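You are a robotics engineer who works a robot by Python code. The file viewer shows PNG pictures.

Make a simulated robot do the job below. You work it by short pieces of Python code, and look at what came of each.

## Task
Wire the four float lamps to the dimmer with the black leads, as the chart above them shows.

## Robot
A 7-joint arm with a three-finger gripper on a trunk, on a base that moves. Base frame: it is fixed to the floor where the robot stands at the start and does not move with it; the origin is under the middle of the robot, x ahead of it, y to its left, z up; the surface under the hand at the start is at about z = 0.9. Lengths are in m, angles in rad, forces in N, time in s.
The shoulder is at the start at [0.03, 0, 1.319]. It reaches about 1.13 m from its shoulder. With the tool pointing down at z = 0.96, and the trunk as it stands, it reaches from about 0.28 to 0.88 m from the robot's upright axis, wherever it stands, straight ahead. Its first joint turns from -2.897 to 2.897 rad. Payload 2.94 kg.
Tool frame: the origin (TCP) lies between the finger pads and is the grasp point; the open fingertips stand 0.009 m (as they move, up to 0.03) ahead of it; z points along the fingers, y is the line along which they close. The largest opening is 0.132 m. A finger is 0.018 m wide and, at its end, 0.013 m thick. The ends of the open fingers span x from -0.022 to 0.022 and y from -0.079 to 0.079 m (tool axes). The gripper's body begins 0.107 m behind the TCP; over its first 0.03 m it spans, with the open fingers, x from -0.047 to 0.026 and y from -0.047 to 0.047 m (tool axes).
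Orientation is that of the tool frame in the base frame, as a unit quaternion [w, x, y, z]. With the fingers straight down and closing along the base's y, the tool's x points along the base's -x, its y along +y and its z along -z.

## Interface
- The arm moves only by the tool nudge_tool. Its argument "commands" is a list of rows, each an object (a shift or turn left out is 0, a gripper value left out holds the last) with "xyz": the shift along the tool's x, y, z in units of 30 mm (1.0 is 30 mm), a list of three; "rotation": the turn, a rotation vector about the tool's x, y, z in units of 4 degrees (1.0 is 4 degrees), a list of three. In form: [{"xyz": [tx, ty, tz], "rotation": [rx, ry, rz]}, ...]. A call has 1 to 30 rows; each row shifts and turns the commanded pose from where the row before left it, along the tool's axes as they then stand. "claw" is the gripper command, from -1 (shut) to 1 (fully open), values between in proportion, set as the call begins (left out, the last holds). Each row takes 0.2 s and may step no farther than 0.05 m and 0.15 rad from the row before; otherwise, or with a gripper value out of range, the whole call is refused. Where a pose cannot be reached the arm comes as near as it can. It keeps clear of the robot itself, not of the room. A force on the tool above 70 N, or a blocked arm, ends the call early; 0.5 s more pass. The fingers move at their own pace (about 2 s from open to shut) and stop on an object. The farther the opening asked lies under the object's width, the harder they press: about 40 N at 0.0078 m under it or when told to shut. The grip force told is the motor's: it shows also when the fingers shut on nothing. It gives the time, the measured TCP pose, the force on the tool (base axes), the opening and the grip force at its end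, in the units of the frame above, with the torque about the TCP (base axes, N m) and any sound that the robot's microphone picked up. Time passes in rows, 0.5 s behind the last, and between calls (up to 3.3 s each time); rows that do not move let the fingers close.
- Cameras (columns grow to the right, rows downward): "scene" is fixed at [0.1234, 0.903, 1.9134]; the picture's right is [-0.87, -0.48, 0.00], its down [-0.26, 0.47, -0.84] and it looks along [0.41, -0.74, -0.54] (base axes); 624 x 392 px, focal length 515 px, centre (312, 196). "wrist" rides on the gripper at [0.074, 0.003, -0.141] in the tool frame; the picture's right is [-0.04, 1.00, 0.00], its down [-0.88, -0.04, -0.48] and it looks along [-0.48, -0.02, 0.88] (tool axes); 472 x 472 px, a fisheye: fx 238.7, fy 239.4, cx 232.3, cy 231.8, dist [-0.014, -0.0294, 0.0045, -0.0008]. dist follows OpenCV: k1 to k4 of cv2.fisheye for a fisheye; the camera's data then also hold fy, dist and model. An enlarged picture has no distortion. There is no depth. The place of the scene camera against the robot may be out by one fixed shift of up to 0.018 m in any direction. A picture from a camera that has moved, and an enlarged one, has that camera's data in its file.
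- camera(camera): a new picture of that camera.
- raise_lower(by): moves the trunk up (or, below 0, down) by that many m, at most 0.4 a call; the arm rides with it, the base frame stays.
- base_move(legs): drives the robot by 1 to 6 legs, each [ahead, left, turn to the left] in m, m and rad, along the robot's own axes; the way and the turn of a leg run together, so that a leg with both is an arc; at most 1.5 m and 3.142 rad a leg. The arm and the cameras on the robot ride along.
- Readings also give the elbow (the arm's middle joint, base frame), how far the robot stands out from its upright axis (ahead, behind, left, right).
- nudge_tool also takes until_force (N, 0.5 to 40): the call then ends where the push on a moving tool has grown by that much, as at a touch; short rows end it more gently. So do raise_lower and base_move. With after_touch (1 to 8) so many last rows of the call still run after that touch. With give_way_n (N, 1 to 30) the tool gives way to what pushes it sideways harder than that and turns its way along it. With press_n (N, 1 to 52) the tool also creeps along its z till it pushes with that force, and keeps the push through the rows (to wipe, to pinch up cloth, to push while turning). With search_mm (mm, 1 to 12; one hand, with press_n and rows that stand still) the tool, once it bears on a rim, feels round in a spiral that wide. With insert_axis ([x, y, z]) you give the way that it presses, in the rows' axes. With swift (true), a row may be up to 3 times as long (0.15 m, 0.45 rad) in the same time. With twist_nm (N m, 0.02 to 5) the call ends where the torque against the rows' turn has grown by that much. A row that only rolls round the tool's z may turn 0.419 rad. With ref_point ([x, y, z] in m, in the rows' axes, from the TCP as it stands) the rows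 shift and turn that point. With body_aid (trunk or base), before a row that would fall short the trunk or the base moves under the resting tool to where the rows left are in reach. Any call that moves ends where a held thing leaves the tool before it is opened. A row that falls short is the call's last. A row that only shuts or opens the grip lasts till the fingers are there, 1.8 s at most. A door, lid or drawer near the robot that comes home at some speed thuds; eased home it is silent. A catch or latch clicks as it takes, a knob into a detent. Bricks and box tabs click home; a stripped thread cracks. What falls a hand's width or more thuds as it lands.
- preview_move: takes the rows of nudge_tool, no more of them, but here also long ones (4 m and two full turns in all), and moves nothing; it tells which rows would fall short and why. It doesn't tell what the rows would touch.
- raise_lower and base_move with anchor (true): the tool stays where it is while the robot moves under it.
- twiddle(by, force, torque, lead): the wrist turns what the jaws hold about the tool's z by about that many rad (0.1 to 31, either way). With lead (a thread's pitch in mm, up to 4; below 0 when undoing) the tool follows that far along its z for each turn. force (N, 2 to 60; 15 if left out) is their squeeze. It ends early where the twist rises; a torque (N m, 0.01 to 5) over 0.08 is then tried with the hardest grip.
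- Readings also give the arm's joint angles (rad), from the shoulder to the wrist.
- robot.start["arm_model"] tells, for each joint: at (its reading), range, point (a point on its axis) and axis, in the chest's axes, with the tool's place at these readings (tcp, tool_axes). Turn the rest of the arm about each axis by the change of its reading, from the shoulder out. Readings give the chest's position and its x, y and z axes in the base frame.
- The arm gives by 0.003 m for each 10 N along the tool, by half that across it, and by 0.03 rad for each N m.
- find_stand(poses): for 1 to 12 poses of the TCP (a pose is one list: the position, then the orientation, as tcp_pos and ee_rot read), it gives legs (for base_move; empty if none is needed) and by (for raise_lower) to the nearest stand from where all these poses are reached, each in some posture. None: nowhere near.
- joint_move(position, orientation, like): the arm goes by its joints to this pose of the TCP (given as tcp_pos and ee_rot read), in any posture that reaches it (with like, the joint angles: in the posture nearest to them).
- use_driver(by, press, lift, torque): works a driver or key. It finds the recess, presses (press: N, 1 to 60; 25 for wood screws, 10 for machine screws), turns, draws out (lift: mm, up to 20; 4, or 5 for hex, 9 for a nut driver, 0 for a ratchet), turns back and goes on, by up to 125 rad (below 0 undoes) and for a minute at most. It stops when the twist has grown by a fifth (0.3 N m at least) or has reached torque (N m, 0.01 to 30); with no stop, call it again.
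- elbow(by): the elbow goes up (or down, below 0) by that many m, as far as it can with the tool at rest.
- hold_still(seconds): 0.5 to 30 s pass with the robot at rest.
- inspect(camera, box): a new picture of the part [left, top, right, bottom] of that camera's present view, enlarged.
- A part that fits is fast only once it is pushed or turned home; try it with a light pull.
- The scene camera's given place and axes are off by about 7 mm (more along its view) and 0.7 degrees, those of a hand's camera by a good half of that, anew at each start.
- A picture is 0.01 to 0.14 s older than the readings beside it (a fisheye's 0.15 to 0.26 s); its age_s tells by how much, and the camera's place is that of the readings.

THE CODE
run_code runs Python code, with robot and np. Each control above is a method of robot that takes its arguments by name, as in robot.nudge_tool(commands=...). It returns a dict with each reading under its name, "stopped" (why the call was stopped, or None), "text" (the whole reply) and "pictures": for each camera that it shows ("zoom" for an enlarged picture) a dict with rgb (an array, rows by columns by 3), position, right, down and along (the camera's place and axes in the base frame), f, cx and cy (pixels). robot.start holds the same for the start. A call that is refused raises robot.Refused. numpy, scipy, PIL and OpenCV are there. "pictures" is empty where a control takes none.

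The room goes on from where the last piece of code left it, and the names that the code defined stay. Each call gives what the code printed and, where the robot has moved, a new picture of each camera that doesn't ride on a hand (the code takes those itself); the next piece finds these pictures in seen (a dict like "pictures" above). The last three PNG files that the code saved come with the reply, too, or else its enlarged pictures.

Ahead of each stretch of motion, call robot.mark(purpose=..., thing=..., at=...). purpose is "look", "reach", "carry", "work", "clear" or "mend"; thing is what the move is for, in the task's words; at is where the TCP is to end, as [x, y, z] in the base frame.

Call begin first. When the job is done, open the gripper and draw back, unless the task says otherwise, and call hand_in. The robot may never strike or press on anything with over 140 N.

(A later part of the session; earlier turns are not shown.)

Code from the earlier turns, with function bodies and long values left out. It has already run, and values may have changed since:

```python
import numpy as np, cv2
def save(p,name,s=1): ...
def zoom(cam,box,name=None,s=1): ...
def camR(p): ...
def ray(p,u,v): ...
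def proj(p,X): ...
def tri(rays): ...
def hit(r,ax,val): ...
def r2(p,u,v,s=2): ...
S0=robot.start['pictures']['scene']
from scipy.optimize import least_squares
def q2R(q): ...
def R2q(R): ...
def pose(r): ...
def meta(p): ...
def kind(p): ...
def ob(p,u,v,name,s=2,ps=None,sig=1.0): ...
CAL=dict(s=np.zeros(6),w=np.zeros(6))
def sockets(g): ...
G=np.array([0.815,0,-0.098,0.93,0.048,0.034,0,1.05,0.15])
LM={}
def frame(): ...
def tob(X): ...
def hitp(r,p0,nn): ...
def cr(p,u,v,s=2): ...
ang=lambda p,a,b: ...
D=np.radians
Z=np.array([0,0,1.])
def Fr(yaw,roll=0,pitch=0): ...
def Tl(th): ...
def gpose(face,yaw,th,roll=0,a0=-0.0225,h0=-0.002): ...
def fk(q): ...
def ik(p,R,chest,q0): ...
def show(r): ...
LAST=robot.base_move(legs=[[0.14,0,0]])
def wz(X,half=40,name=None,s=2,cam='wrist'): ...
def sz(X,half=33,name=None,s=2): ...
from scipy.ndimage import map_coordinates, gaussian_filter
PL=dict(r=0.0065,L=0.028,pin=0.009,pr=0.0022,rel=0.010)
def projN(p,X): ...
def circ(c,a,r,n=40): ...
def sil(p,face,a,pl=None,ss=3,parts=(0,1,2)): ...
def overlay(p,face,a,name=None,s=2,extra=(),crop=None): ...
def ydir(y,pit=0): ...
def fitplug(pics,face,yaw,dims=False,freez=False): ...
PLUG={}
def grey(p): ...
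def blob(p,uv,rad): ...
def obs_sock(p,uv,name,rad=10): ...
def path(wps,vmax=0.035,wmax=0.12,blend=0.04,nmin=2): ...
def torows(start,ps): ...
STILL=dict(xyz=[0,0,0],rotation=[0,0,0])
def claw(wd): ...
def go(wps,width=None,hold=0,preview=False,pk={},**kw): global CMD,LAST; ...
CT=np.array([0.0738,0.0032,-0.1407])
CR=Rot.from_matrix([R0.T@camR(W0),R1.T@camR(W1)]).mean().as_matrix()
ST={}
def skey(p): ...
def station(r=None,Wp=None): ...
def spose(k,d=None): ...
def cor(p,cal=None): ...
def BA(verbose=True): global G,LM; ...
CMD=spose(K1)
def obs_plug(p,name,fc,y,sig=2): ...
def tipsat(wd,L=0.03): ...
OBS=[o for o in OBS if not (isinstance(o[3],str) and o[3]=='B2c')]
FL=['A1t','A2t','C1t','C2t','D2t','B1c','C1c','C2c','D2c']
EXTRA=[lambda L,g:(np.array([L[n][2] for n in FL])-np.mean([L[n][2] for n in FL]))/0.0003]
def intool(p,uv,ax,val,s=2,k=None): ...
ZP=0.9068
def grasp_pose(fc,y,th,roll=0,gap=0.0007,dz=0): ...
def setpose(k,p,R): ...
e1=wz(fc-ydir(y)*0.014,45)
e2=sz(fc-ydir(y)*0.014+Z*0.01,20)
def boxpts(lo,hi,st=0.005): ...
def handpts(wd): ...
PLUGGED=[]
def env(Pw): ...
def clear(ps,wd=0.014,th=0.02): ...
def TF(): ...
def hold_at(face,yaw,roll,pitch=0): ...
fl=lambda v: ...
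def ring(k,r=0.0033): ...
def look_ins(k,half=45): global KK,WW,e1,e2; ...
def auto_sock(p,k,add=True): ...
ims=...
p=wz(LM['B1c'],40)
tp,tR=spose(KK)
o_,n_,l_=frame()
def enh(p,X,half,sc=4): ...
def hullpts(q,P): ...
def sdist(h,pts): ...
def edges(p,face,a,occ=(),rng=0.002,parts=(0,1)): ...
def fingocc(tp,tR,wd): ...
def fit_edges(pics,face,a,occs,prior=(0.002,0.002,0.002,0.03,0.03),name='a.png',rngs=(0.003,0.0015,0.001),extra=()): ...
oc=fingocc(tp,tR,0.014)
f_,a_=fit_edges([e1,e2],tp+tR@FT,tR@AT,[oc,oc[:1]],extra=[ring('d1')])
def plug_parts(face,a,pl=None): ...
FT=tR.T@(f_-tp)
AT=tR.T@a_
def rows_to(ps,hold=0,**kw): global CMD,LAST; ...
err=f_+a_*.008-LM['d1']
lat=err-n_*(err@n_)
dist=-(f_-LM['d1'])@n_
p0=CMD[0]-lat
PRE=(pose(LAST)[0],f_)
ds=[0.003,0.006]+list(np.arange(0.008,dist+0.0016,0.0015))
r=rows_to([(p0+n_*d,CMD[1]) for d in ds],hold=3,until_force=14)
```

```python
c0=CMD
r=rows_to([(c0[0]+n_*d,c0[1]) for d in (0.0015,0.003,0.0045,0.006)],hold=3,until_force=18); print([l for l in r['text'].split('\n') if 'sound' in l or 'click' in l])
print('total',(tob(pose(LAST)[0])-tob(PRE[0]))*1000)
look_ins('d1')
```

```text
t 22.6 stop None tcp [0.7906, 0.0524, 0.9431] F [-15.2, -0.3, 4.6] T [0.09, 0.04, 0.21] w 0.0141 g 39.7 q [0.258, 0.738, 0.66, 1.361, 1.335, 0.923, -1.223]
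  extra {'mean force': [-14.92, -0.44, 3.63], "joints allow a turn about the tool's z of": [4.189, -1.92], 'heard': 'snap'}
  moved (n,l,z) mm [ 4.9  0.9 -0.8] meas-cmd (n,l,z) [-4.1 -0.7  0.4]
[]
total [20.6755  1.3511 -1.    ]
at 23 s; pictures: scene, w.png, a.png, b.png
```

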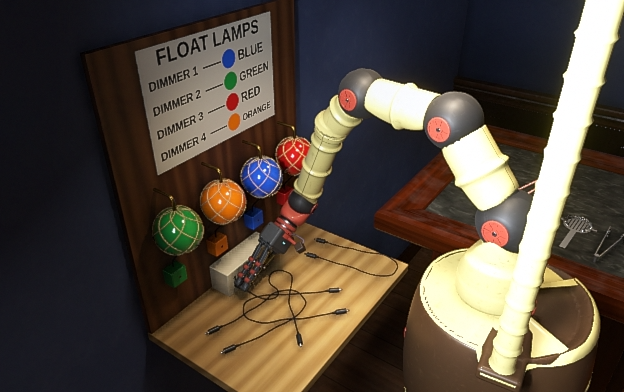

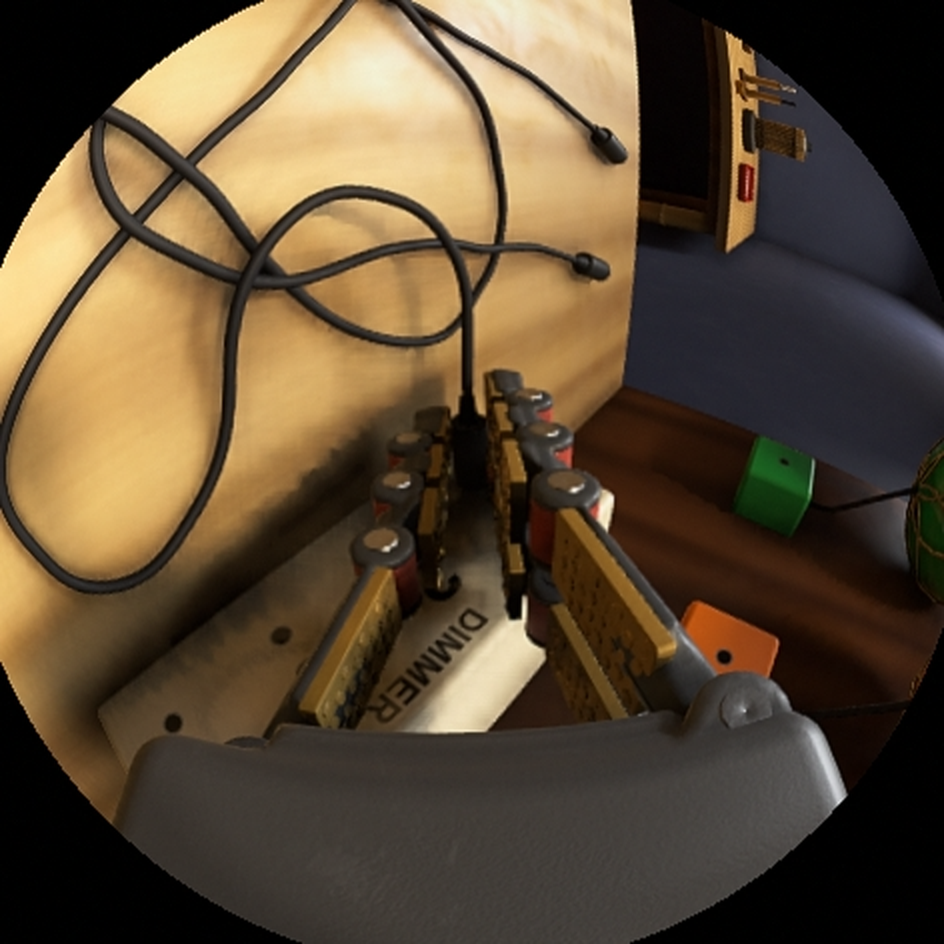

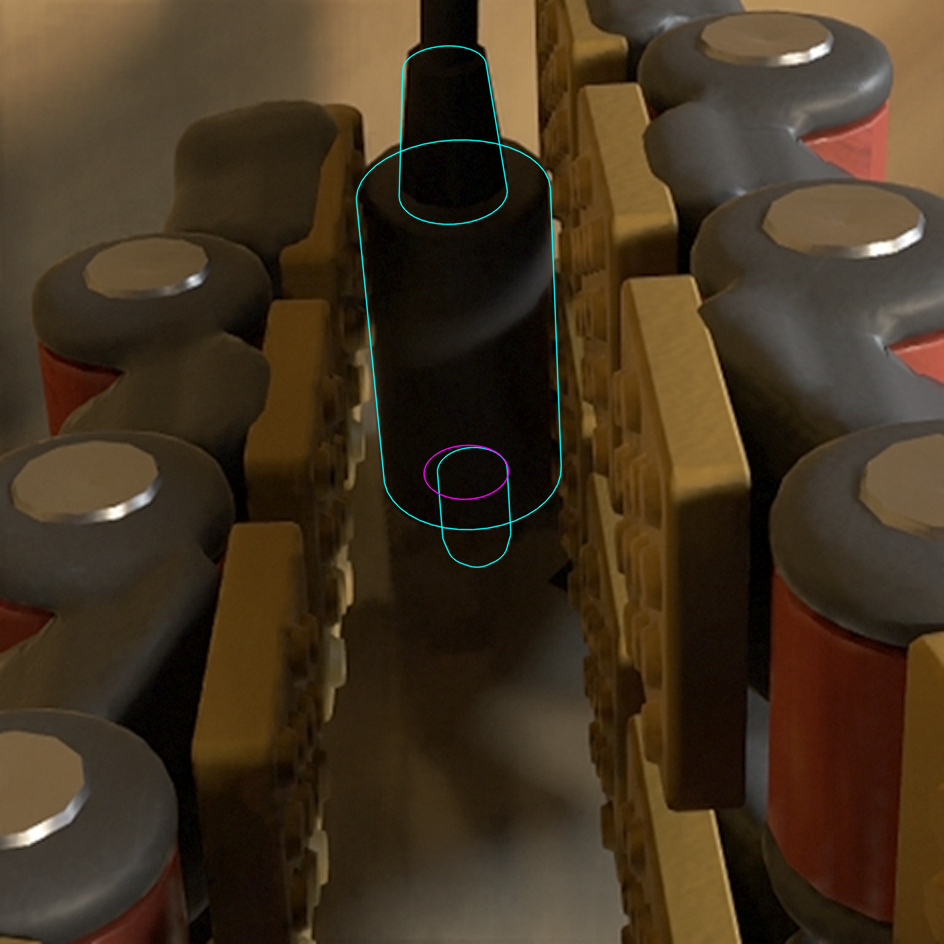

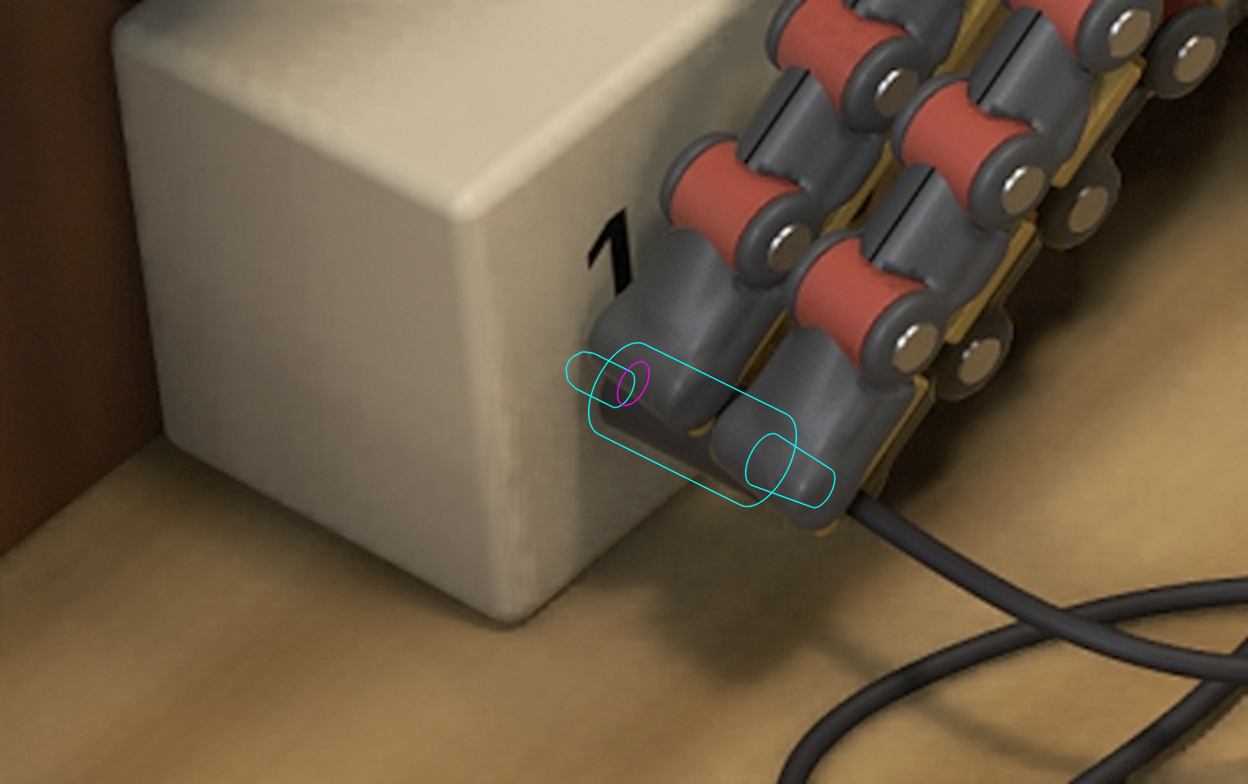

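```python
c0=CMD
r=rows_to([(c0[0]-n_*d,c0[1]) for d in (0.003,0.0055,0.007)],hold=3)
def seat(k,half=20,name='a.png',hand=True):
    p=sz(LM[k]-n_*0.008,half); tp,tR=pose(LAST)
    f,a=fit_edges([p],LM[k]-n_*0.0003,n_,[fingocc(tp,tR,LAST['gripper_width'])[:1] if hand else []],prior=(0.003,0.0002,0.0002,0.02,0.02),name=name,extra=[ring(k)])
    print(k,'face-sock mm',((tob(f)-tob(LM[k]))*1000).round(2),'tilt',np.degrees([a@l_,a[2]]).round(1))
seat('d1')
```

```text
t 23.9 stop None tcp [0.7904, 0.0528, 0.943] F [-0.2, 0.2, -1.0] T [-0.02, 0.02, -0.01] w 0.0141 g 40.1 q [0.257, 0.717, 0.674, 1.379, 1.356, 0.911, -1.244]
  extra {'mean force': [-1.09, -0.26, -0.35], "joints allow a turn about the tool's z of": [4.363, -1.92]}
  moved (n,l,z) mm [-0.2  0.4 -0.1] meas-cmd (n,l,z) [ 2.6 -0.3  0.3]
d1 face-sock mm [ 0.34 -0.15  0.22] tilt [-0.1  0.2]
at 24 s; pictures: scene, a.png
```

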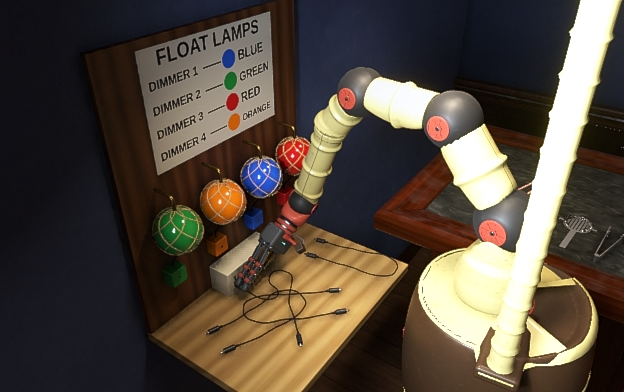

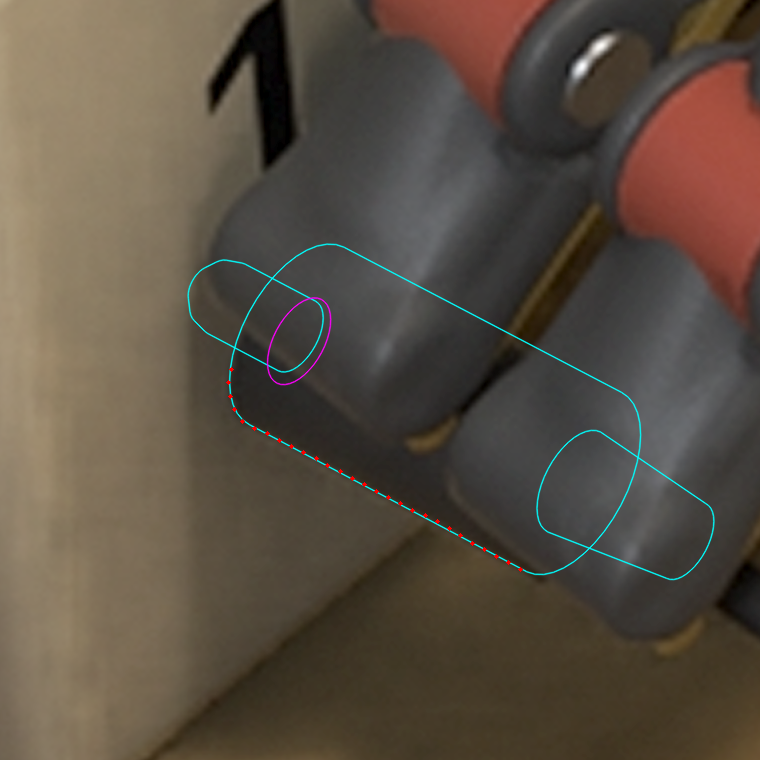

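```python
c0=CMD
r=rows_to([(c0[0]-n_*d,c0[1]) for d in (0.001,0.002)],hold=3)
seat('d1',name=None); PLUGGED.append('d1')
def find_plug(k,fc=None,y=None,wrist=False,name='a.png'):
    if fc is None: fc,y=PLUG[k]
    fc=hit((cor(S0)['position'],fc-cor(S0)['position']),2,ZP)
    p=sz(fc-ydir(y)*0.014,25); fc,y,_,_=fitplug([p],fc,y)
    f,a=fit_edges([p],fc,ydir(y),[[]],prior=(0.003,0.003,0.00005,0.1,0.002),name=name,rngs=(0.0012,0.0008))
    PLUG[k]=(f,np.arctan2(a[1],a[0])); print(k,f,np.degrees(PLUG[k][1]).round(1),'board',tob(f)); return PLUG[k]
ZP=float(np.mean([LM[n][2] for n in FL])); print(ZP)
fc,y=find_plug('B1')
for th,ro in [(10,0),(10,-5),(8,-8),(6,-10),(6,-12),(5,-14)]:
    print(th,ro); clear([grasp_pose(fc,y,D(th),D(ro))],0.023,0.03)
_=zoom('scene',[195,250,365,370],'b.png',2)
```

```text
t 25.0 stop None tcp [0.789, 0.0527, 0.9431] F [4.6, 0.0, -1.8] T [-0.04, 0.04, -0.07] w 0.0141 g 39.8 q [0.257, 0.712, 0.677, 1.382, 1.361, 0.908, -1.25]
  extra {'mean force': [3.21, -1.18, -2.67], "joints allow a turn about the tool's z of": [4.363, -1.92]}
  moved (n,l,z) mm [-1.4 -0.3  0.1] meas-cmd (n,l,z) [ 3.3 -0.6  0.4]
d1 face-sock mm [ 0.32 -0.15  0.24] tilt [-0.2  0.4]
0.9059753808322003
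B1 [0.7869 0.2299 0.906 ] 63.8 board [-0.0483  0.2284  0.906 ]
10 0
clear: [('tip', 'shelf', 1.0, 0), ('wrist', 'globe_gr', 3.3, 0), ('wrist', 'globe_or', 15.2, 0), ('fing', 'shelf', 20.0, 0)]
10 -5
clear: [('tip', 'shelf', -1.1, 0), ('fing', 'shelf', 17.1, 0), ('wrist', 'globe_gr', 18.5, 0)]
8 -8
clear: [('tip', 'shelf', -2.3, 0), ('fing', 'shelf', 15.5, 0), ('wrist', 'globe_gr', 22.4, 0)]
6 -10
clear: [('tip', 'shelf', -3.1, 0), ('fing', 'shelf', 14.4, 0), ('wrist', 'globe_gr', 24.6, 0)]
6 -12
clear: [('tip', 'shelf', -3.9, 0), ('fing', 'shelf', 13.2, 0)]
5 -14
clear: [('tip', 'shelf', -4.7, 0), ('fing', 'shelf', 12.1, 0)]
at 25 s; pictures: scene, a.png, b.png
```

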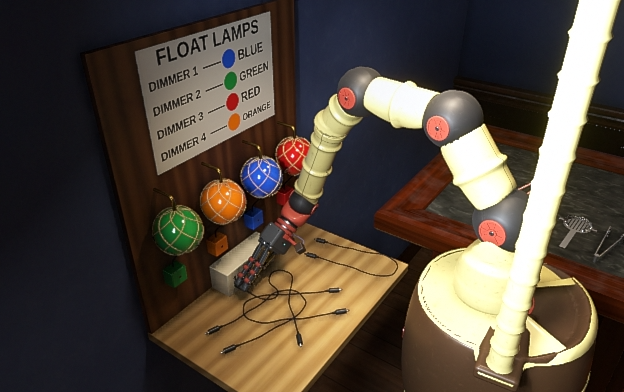

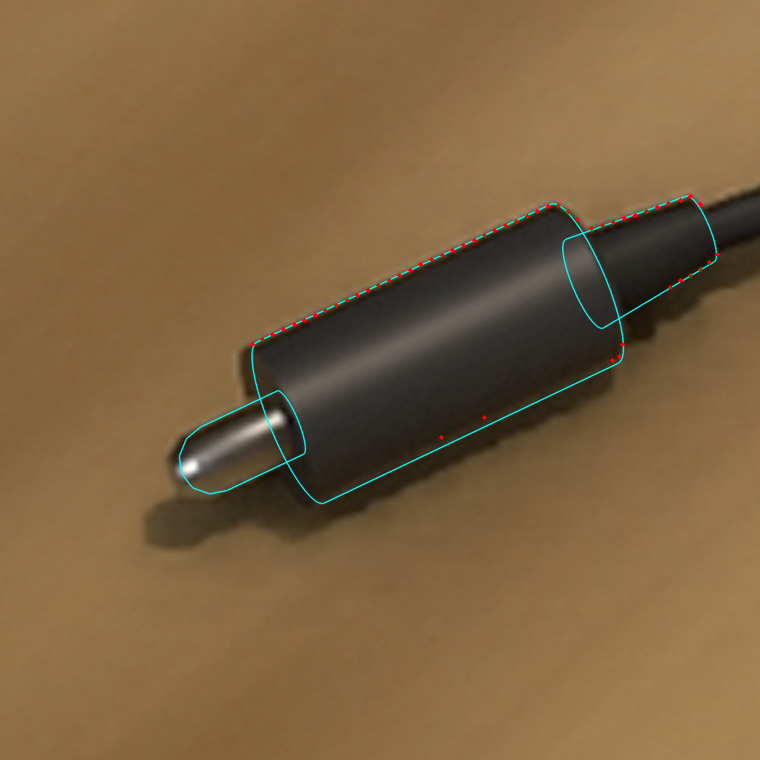

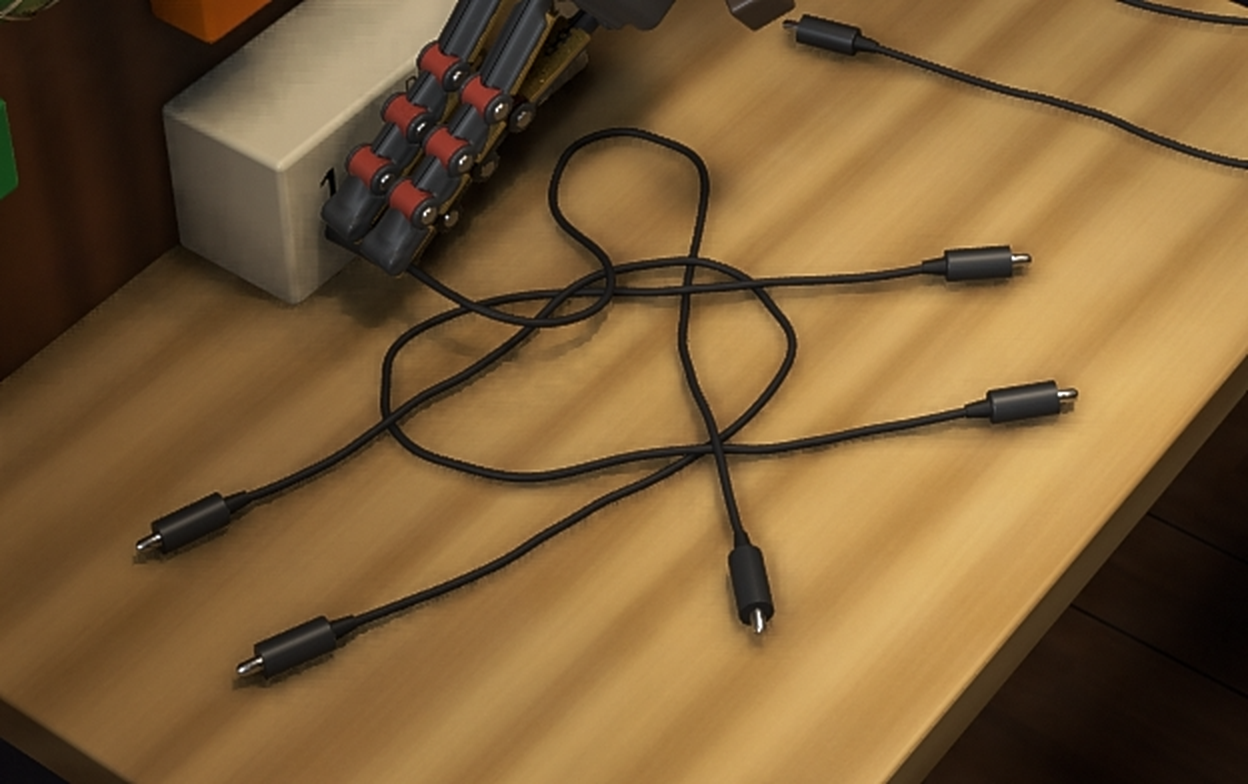

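```python
PL['L']=0.027; TIP=0.0297
fc=fc+ydir(y)*0.0007; PLUG['B1']=(fc,y)
def grasp_pose(fc,y,th,roll=0,gap=0.0015,dz=0):
    return gpose(fc+Z*dz,y,th,roll,a0=-(0.022*np.cos(th)+gap),h0=-0.007+0.022*np.sin(th)+(0.013*np.sin(-roll) if roll<0 else 0))
TH,RO=D(8),D(-6)
gp=grasp_pose(fc,y,TH,RO)
def fromb(n,v,z): return o_+n_*n+l_*v+Z*z
def up(gp,d): return (gp[0]+Z*d,gp[1])
c0=(CMD[0]+n_*0.001,CMD[1])
wps=[(c0[0]-c0[1][:,2]*0.03,c0[1]),gpose(fromb(-0.05,0.045,0.975),G[2]+D(5),D(10),D(42)),gpose(fromb(-0.09,0.16,0.975),D(35),D(10),D(3)),up(gp,0.035),up(gp,0.008)]
ps=go(wps,preview=True,pk=dict(blend=0.025)); clear(ps,0.028,0.03)
```

```text
18 every row is in reach
clear: [('tip', 'dimmer', 5.5, 0), ('fing', 'dimmer', 7.4, 0), ('tip', 'plug_d1', 8.7, 0), ('tip', 'shelf', 8.7, 17), ('wrist', 'globe_bl', 14.1, 5), ('wrist', 'globe_gr', 14.9, 17), ('fing', 'shelf', 17.4, 0), ('fing', 'plug_d1', 23.1, 0), ('wrist', 'globe_re', 23.7, 1), ('body', 'globe_gr', 24.9, 15), ('body', 'dimmer', 25.3, 0)]
at 25 s; pictures: scene
```

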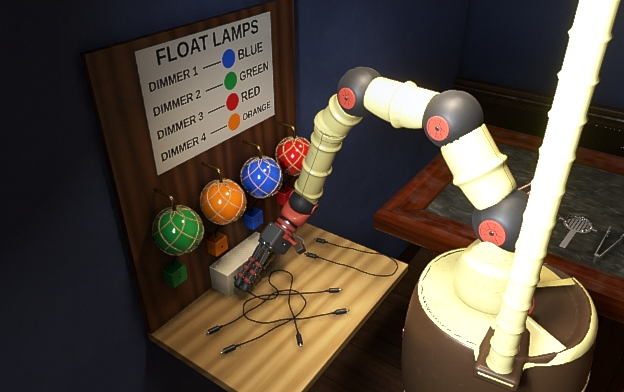

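```python
def armpts(q,chest):
    _,_,P=fk(q); e=P[3]+chest; wv=P[5]+chest; d=(e-wv)/np.linalg.norm(e-wv)
    return np.vstack([circ(wv+d*s,d,np.interp(s,[0.04,0.075,0.2,0.4],[0.034,0.044,0.049,0.055]),24) for s in np.arange(0.04,0.4,0.012)]),e
def clear(ps,wd=0.014,th=0.02,dz=0,q0=None):
    H=handpts(wd); best={}; q=np.array(LAST['joint angles'] if q0 is None else q0); chest=np.array(LAST['chest position'])+Z*dz
    for i,(p,R) in enumerate(ps):
        q,_=ik(p,R,chest,q); parts={k:p+P@R.T for k,P in H.items()}; parts['forearm'],e=armpts(q,chest)
        for part,P in parts.items():
            for k,d in env(P).items():
                if d<best.get((part,k),(9,))[0]: best[(part,k)]=(d,i)
    print('clear:',[(a,b,round(float(d)*1000,1),i) for (a,b),(d,i) in sorted(best.items(),key=lambda x:x[1][0]) if d<th],'q',q.round(2))
clear([CMD],th=0.05)
wps=[(c0[0]-c0[1][:,2]*0.025-n_*0.006,c0[1]),gpose(fromb(-0.075,0.05,0.975),G[2]+D(5),D(10),D(42)),gpose(fromb(-0.10,0.16,0.975),D(35),D(10),D(3)),up(gp,0.035),up(gp,0.008)]
ps=go(wps,preview=True,pk=dict(blend=0.025)); clear(ps,0.028,0.03)
```

```text
clear: [('tip', 'plug_d1', -0.1, 0), ('tip', 'dimmer', 4.0, 0), ('fing', 'dimmer', 5.9, 0), ('tip', 'shelf', 9.6, 0), ('fing', 'plug_d1', 10.0, 0), ('fing', 'shelf', 15.7, 0), ('body', 'dimmer', 23.3, 0), ('brown', 'dimmer', 27.4, 0), ('brown', 'cube_bl', 39.2, 0), ('wrist', 'globe_bl', 39.8, 0), ('wrist', 'globe_re', 40.3, 0), ('forearm', 'globe_bl', 41.0, 0), ('forearm', 'globe_re', 47.3, 0)] q [ 0.26  0.73  0.68  1.38  1.36  0.91 -1.25]
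18 every row is in reach
clear: [('tip', 'dimmer', 8.0, 0), ('tip', 'plug_d1', 8.7, 0), ('tip', 'shelf', 8.7, 17), ('fing', 'dimmer', 9.9, 0), ('wrist', 'globe_gr', 14.9, 17), ('fing', 'shelf', 17.2, 0), ('fing', 'plug_d1', 23.2, 0), ('body', 'globe_gr', 25.3, 15), ('body', 'dimmer', 27.7, 0)] q [-0.32  0.69  0.43  1.55  0.09  0.3  -0.88]
at 25 s; pictures: scene
```

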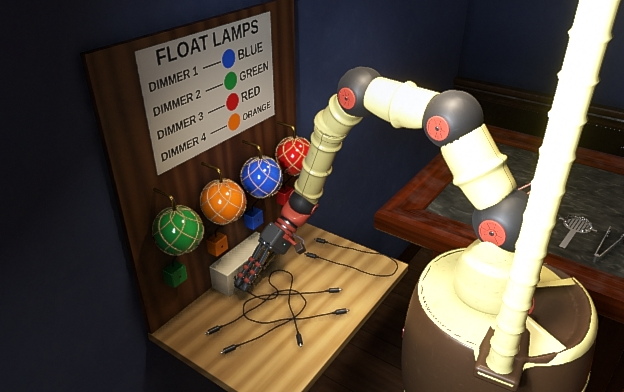

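```python
robot.mark(purpose='clear',thing='black lead plug in dimmer 1',at=fl(wps[0][0]))
rows_to([(CMD[0]+n_*0.0015,CMD[1])],hold=2,claw=claw(0.027))
robot.mark(purpose='reach',thing='black lead for dimmer 2',at=fl(gp[0]))
go(wps,pk=dict(blend=0.025),hold=2)
def look_grasp(k):
    global KK,e1,e2
    fc,y=PLUG[k]; KK=station(); tp,tR=spose(KK); wd=LAST['gripper_width']
    e1=wz(fc-ydir(y)*0.014,45); e2=sz(fc-ydir(y)*0.014+Z*0.01,20)
    f,a=fit_edges([e1],fc,ydir(y),[fingocc(tp,tR,wd)],prior=(0.003,0.003,0.00005,0.05,0.002),name='a.png')
    print('wrist-scene mm',((f-fc)*1000).round(1),'along/side',(Fr(y).T@(f-fc)*1000).round(1),'yaw',np.degrees([np.arctan2(a[1],a[0]),y]).round(1))
    kn=[tp+tR@[sx,sy*(wd/2+0.012),0.0008] for sx,sy in ((0.0234,1),(-0.0234,1),(0.0104,-1),(-0.0104,-1))]
    overlay(e2,fc,ydir(y),'b.png',extra=[tp+tR@t for t in tipsat(wd,0.029).values()]+kn)
    return f,np.arctan2(a[1],a[0])
fw,yw=look_grasp('B1')
```

```text
t 26.0 stop None tcp [0.7882, 0.0528, 0.9436] F [-0.7, -0.3, -0.1] T [-0.01, -0.01, -0.01] w 0.0275 g 0.1 q [0.255, 0.717, 0.674, 1.379, 1.351, 0.911, -1.244]
  extra {'mean force': [0.0, 0.05, -0.06], "joints allow a turn about the tool's z of": [4.363, -1.92]}
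  moved (n,l,z) mm [-0.8  0.   0.5] meas-cmd (n,l,z) [ 1.  -0.6  0.9]
t 30.9 stop None tcp [0.7735, 0.2054, 0.9405] F [0.6, 0.5, -0.3] T [-0.01, -0.01, 0.0] w 0.0275 g 0.0 q [-0.316, 0.667, 0.45, 1.543, 0.091, 0.311, -0.89]
  extra {'mean force': [-0.1, 0.13, -0.03], "joints allow a turn about the tool's z of": [3.84, -2.094]}
  meas-cmd mm [ 0.9 -1.7 -0.2] deg [-0.12  0.3   0.06]
wrist-scene mm [ 1.1 -3.  -0. ] along/side [-2.2 -2.3 -0. ] yaw [63.6 63.8]
at 31 s; pictures: scene, a.png, b.png
```

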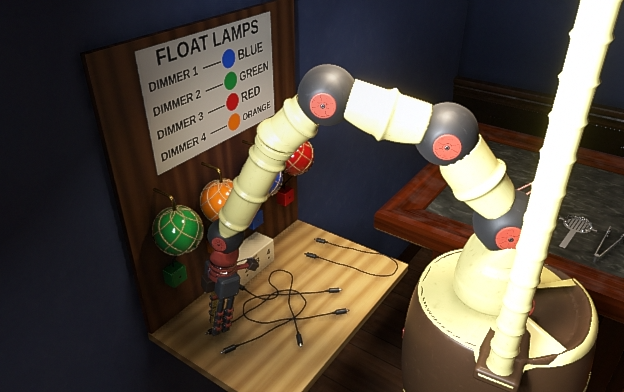

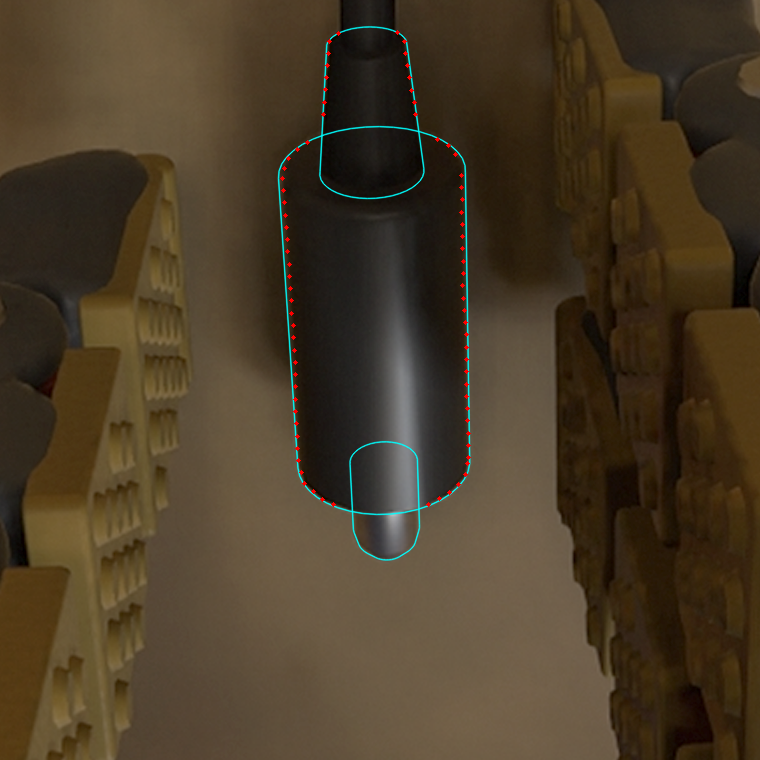

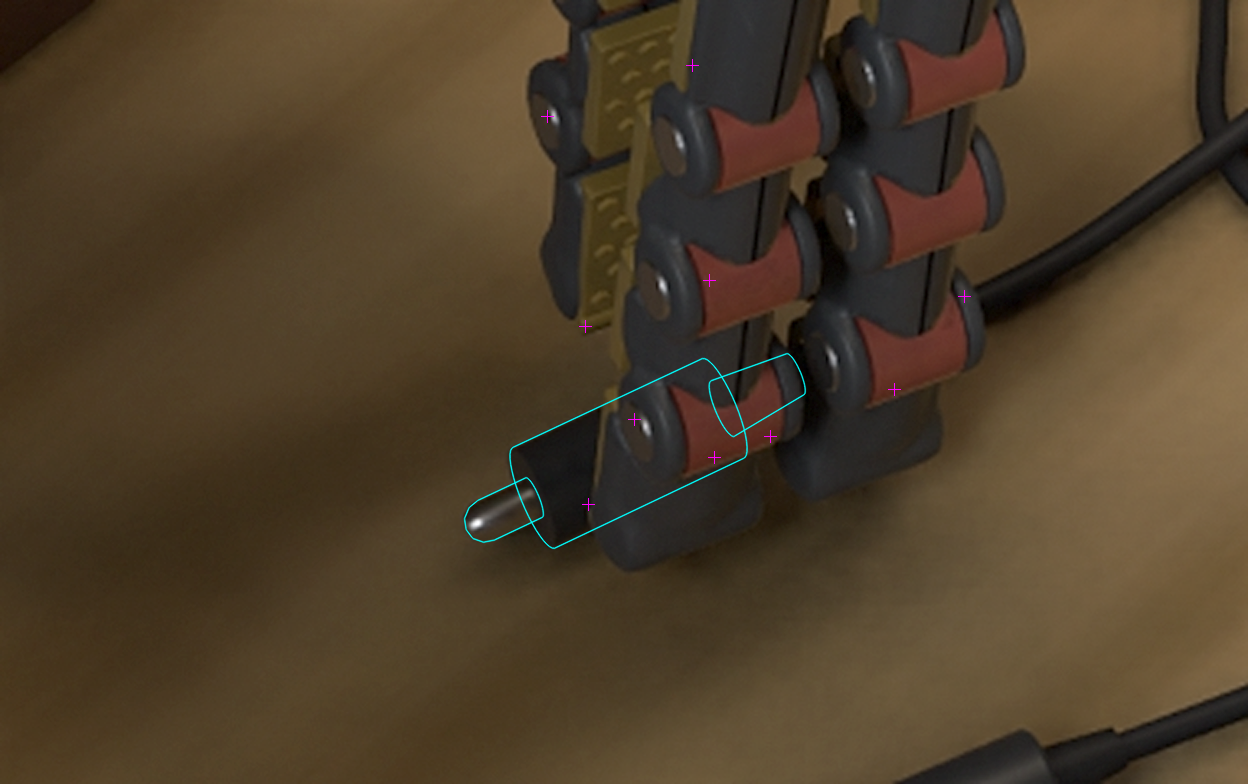

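```python
def kn(wd,which):
    zc=0.0013-0.06*(1-np.sqrt(1-((wd/2-0.0195)/0.06)**2))
    x={'r':0.0234,'f':-0.0234,'t':0.0104,'u':-0.0104}[which[0]]; s=1 if which[0] in 'rf' else -1
    return np.array([x,s*(wd/2+(0.0119 if which[1]=='3' else 0.0125)),zc-(0 if which[1]=='3' else 0.0258)])
def fix_pose(k,sobs,wobs):
    """sobs: (pic,uv2x,toolpoint); wobs: (tool-frame point on the wrist ray, world point)"""
    mp=CT+CR@CAL['w'][:3]; rs=[(cr(p,*uv),t) for p,uv,t in sobs]
    def f(d):
        tp,tR=spose(k,d); r=[np.cross(tp+tR@t-o,dd)/0.0003 for (o,dd),t in rs]
        for t,X in wobs:
            u=(t-mp)/np.linalg.norm(t-mp); v=tR.T@(X-tp)-mp; r.append(np.cross(v,u)/np.linalg.norm(v)/0.001)
        return np.r_[np.ravel(r),d[:3]/0.002,d[3:]/0.003]
    s=least_squares(f,np.zeros(6),x_scale=1e-3); ST[k]['d']=s.x; print('pose fix',(s.x*1000).round(1),'res',np.abs(s.fun).max().round(1)); return spose(k)
tp,tR=spose(KK); fc,y=PLUG['B1']; wd=LAST['gripper_width']
tp,tR=fix_pose(KK,[(e2,(636,428),kn(wd,'f3')),(e2,(546,119),kn(wd,'u3')),(e2,(653,286),kn(wd,'f2'))],[(tR.T@(fw-tp),fc)])
def descend(k,th,ro=0,gap=0.0015,over=0.0013,width=0.022):
    global gp
    fc,y=PLUG[k]; tp,tR=spose(KK); gp=grasp_pose(fc,y,th,ro,gap); off=CMD[0]-tp; tgt=(gp[0]+off-Z*over,gp[1]); print('step',((tgt[0]-CMD[0])*1000).round(1))
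    mid=tgt[0].copy(); mid[2]=(tgt[0][2]+CMD[0][2])/2
    return go([(mid,gp[1]),tgt],width=width,pk=dict(vmax=0.005,blend=0.002),hold=2)
def grip(k):
    global FT,AT,KK,e1,e2
    fc,y=PLUG[k]; go([],width=0.0,hold=3); KK=station(); setpose(KK,*gp); tp,tR=spose(KK)
    e1=wz(fc-ydir(y)*0.014,45); e2=sz(fc-ydir(y)*0.014+Z*0.01,20)
    f,a=fit_edges([e1],fc,ydir(y),[fingocc(tp,tR,0.014)],prior=(0.003,0.003,0.00005,0.01,0.002),name='a.png')
    FT=tR.T@(f-tp); AT=tR.T@a; print('FT',FT,'AT',AT); overlay(e2,fc,ydir(y),'b.png')
r=descend('B1',TH,RO)
if 1.0<r['mean force'][2]<12: grip('B1')
```

```text
pose fix [-1.8  1.9  1.8 -0.5 -1.7  1.5] res 1.5
step [  0.5   0.1 -10.8]
t 32.4 stop None tcp [0.7738, 0.2053, 0.9333] F [-1.6, -1.4, 6.4] T [-0.14, 0.2, 0.05] w 0.0211 g 0.1 q [-0.318, 0.686, 0.452, 1.529, 0.087, 0.307, -0.887]
  extra {'mean force': [-1.39, -1.79, 6.61], "joints allow a turn about the tool's z of": [3.84, -2.094]}
  meas-cmd mm [ 0.7 -1.9  3.5] deg [-0.24  0.49  0.06]
t 34.0 stop None tcp [0.7733, 0.2069, 0.9325] F [-2.4, 2.3, 6.2] T [0.0, 0.2, -0.08] w 0.0137 g 40.2 q [-0.316, 0.684, 0.454, 1.531, 0.101, 0.302, -0.897]
  extra {'mean force': [-2.57, 1.12, 6.4], "joints allow a turn about the tool's z of": [3.84, -2.094]}
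  meas-cmd mm [ 0.2 -0.3  2.7] deg [-0.1   0.31 -0.2 ]
FT [-0.0235  0.0001  0.0304] AT [-0.9903  0.0028  0.1388]
at 34 s; pictures: scene, a.png, b.png
```

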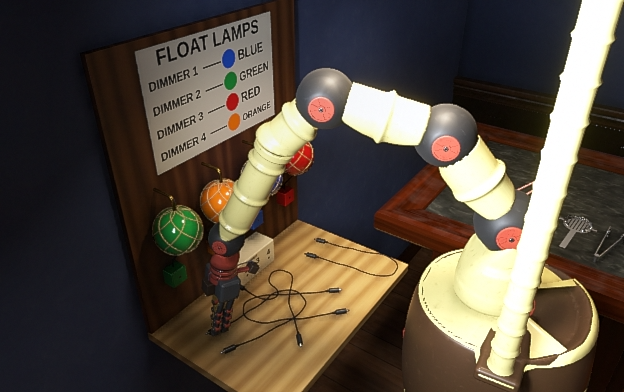

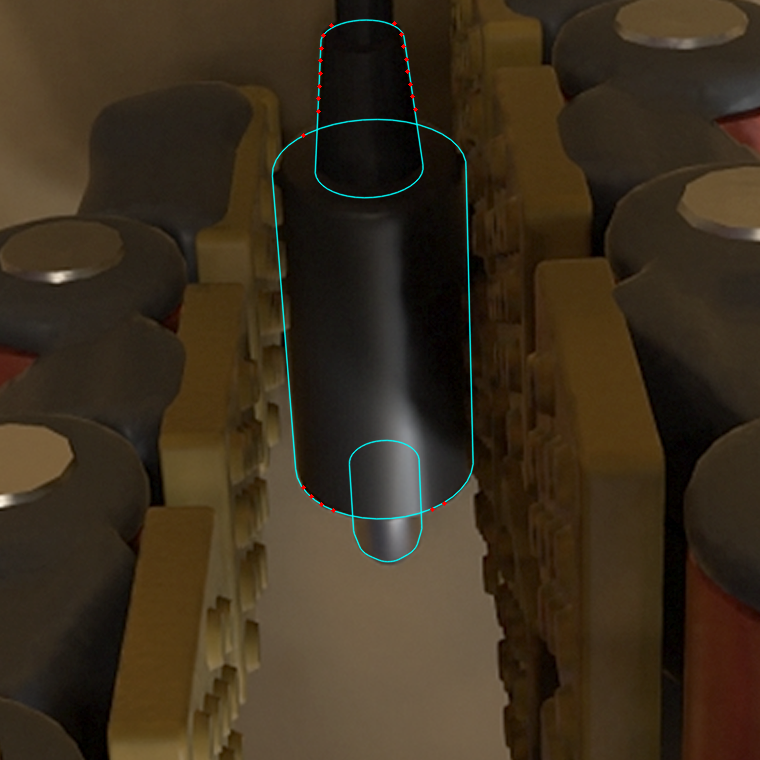

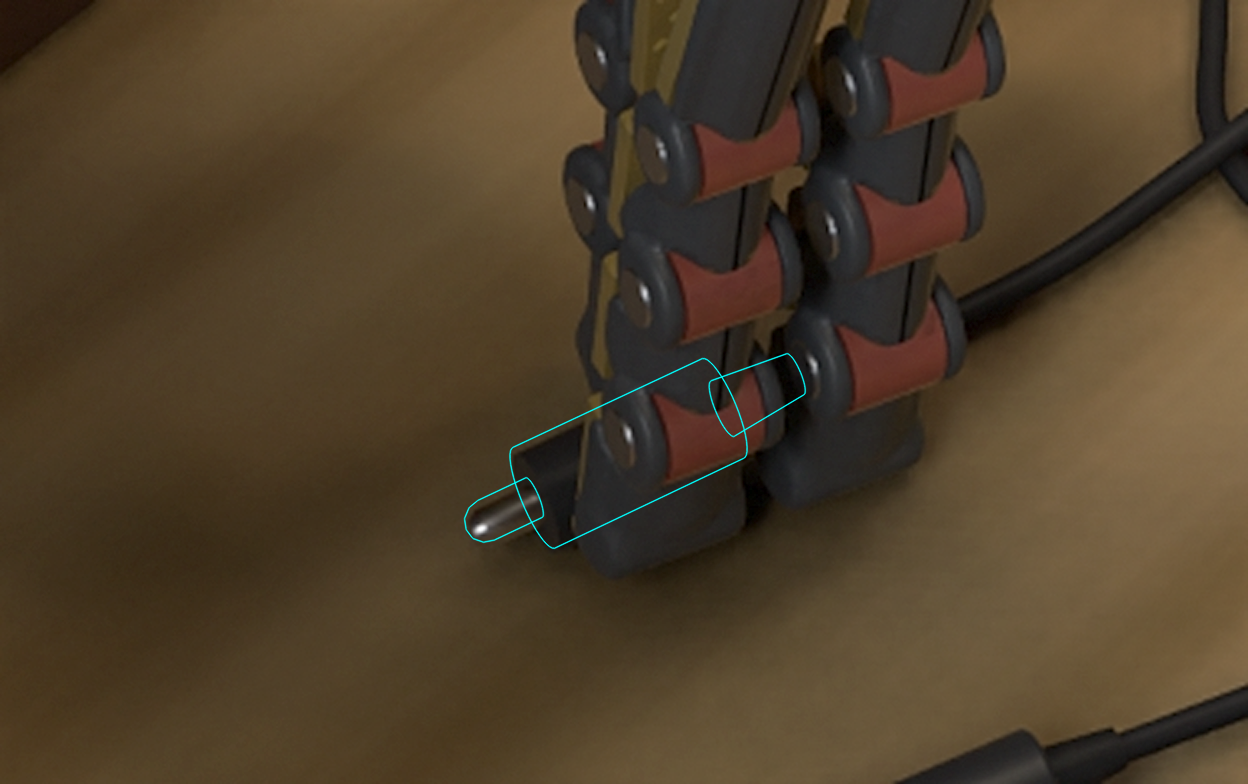

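```python
fc,y=PLUG['B1']
wps=[(CMD[0]+Z*0.03-n_*0.008,CMD[1]),hold_at(fromb(-0.085,0.13,0.975),D(28),D(8)),hold_at(fromb(-0.07,0.04,0.97),G[2]+D(3),D(44)),hold_at(LM['d2']-n_*0.035+Z*0.008,G[2],D(52)),hold_at(LM['d2']-n_*0.017,G[2],D(52))]
ps=go(wps,preview=True,pk=dict(blend=0.025,vmax=0.025)); clear(ps[1:],0.014,0.03); clear([hold_at(LM['d2'],G[2],D(52))],0.027,0.03)
```

```text
19 every row is in reach
clear: [('tip', 'shelf', 10.8, 17), ('fing', 'shelf', 16.3, 17), ('tip', 'dimmer', 19.0, 17), ('wrist', 'globe_bl', 19.3, 10), ('fing', 'dimmer', 20.2, 17), ('wrist', 'globe_gr', 21.5, 0), ('body', 'globe_or', 21.9, 5), ('wrist', 'globe_or', 24.4, 6), ('brown', 'dimmer', 27.3, 17), ('wrist', 'globe_re', 27.4, 17), ('brown', 'globe_or', 29.0, 7)] q [ 0.36  0.78  0.63  1.37  1.23  0.99 -1.23]
clear: [('tip', 'dimmer', 2.0, 0), ('fing', 'dimmer', 3.2, 0), ('tip', 'shelf', 5.7, 0), ('fing', 'shelf', 11.1, 0), ('wrist', 'globe_re', 16.1, 0), ('forearm', 'globe_re', 17.0, 0), ('body', 'dimmer', 18.2, 0), ('brown', 'dimmer', 23.2, 0), ('tip', 'plug_d1', 28.9, 0)] q [ 0.35  0.83  0.56  1.36  1.22  1.   -1.2 ]
at 34 s; pictures: scene
```

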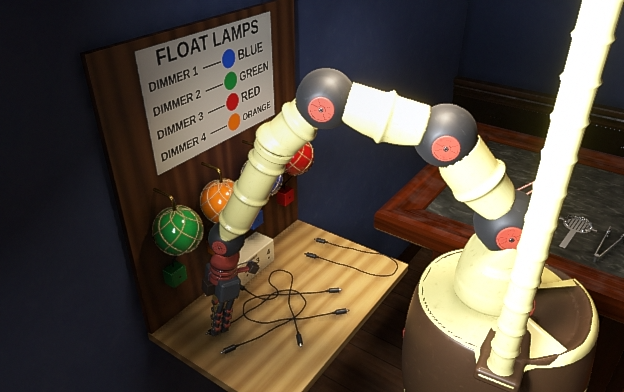

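```python
RD=D(55)
wps=[(CMD[0]+Z*0.03-n_*0.008,CMD[1]),hold_at(fromb(-0.09,0.13,0.975),D(28),D(8)),hold_at(fromb(-0.075,0.04,0.97),G[2]+D(3),D(46)),hold_at(LM['d2']-n_*0.035+Z*0.008,G[2],RD),hold_at(LM['d2']-n_*0.017,G[2],RD)]
clear([hold_at(LM['d2'],G[2],RD)],0.027,0.03)
robot.mark(purpose='carry',thing='black lead plug to dimmer 2',at=fl(wps[-1][0]))
go(wps,pk=dict(blend=0.025,vmax=0.025),hold=2)
def look_ins(k,half=45):
    global KK,e1,e2,WW
    KK=station(); tp,tR=spose(KK); f=tp+tR@FT; a=tR@AT
    WW=robot.camera(camera='wrist')['pictures']['wrist']; save(WW,'w.png',2)
    e1=wz(f,half); e2=sz(f,20)
    overlay(e1,f,a,'a.png',extra=[ring(k)]); overlay(e2,f,a,'b.png',extra=[ring(k)]+[tp+tR@kn(0.014,s) for s in ('r3','r2','t3','t2')])
    print({s:(2*proj(cor(e2),tp+tR@kn(0.014,s))).round() for s in ('r3','r2','t3','t2')})
look_ins('d2')
```

```text
clear: [('tip', 'dimmer', 2.0, 0), ('fing', 'dimmer', 3.2, 0), ('tip', 'shelf', 4.9, 0), ('fing', 'shelf', 9.3, 0), ('forearm', 'globe_re', 17.3, 0), ('brown', 'dimmer', 17.3, 0), ('body', 'dimmer', 17.4, 0), ('wrist', 'globe_re', 24.8, 0)] q [ 0.37  0.86  0.55  1.35  1.24  1.05 -1.22]
t 39.3 stop None tcp [0.767, 0.0034, 0.9439] F [-0.2, 0.6, -0.4] T [0.0, -0.01, 0.0] w 0.0137 g 39.7 q [0.372, 0.801, 0.59, 1.398, 1.257, 1.04, -1.26]
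  extra {'mean force': [0.09, -0.04, 0.22], "joints allow a turn about the tool's z of": [4.189, -1.92]}
  meas-cmd mm [ 0.9 -1.   1.6] deg [-0.07 -0.01  0.04]
{'r3': array([917., 337.]), 'r2': array([1024.,  187.]), 't3': array([960., 375.]), 't2': array([1067.,  231.])}
at 39 s; pictures: scene, w.png, a.png, b.png
```

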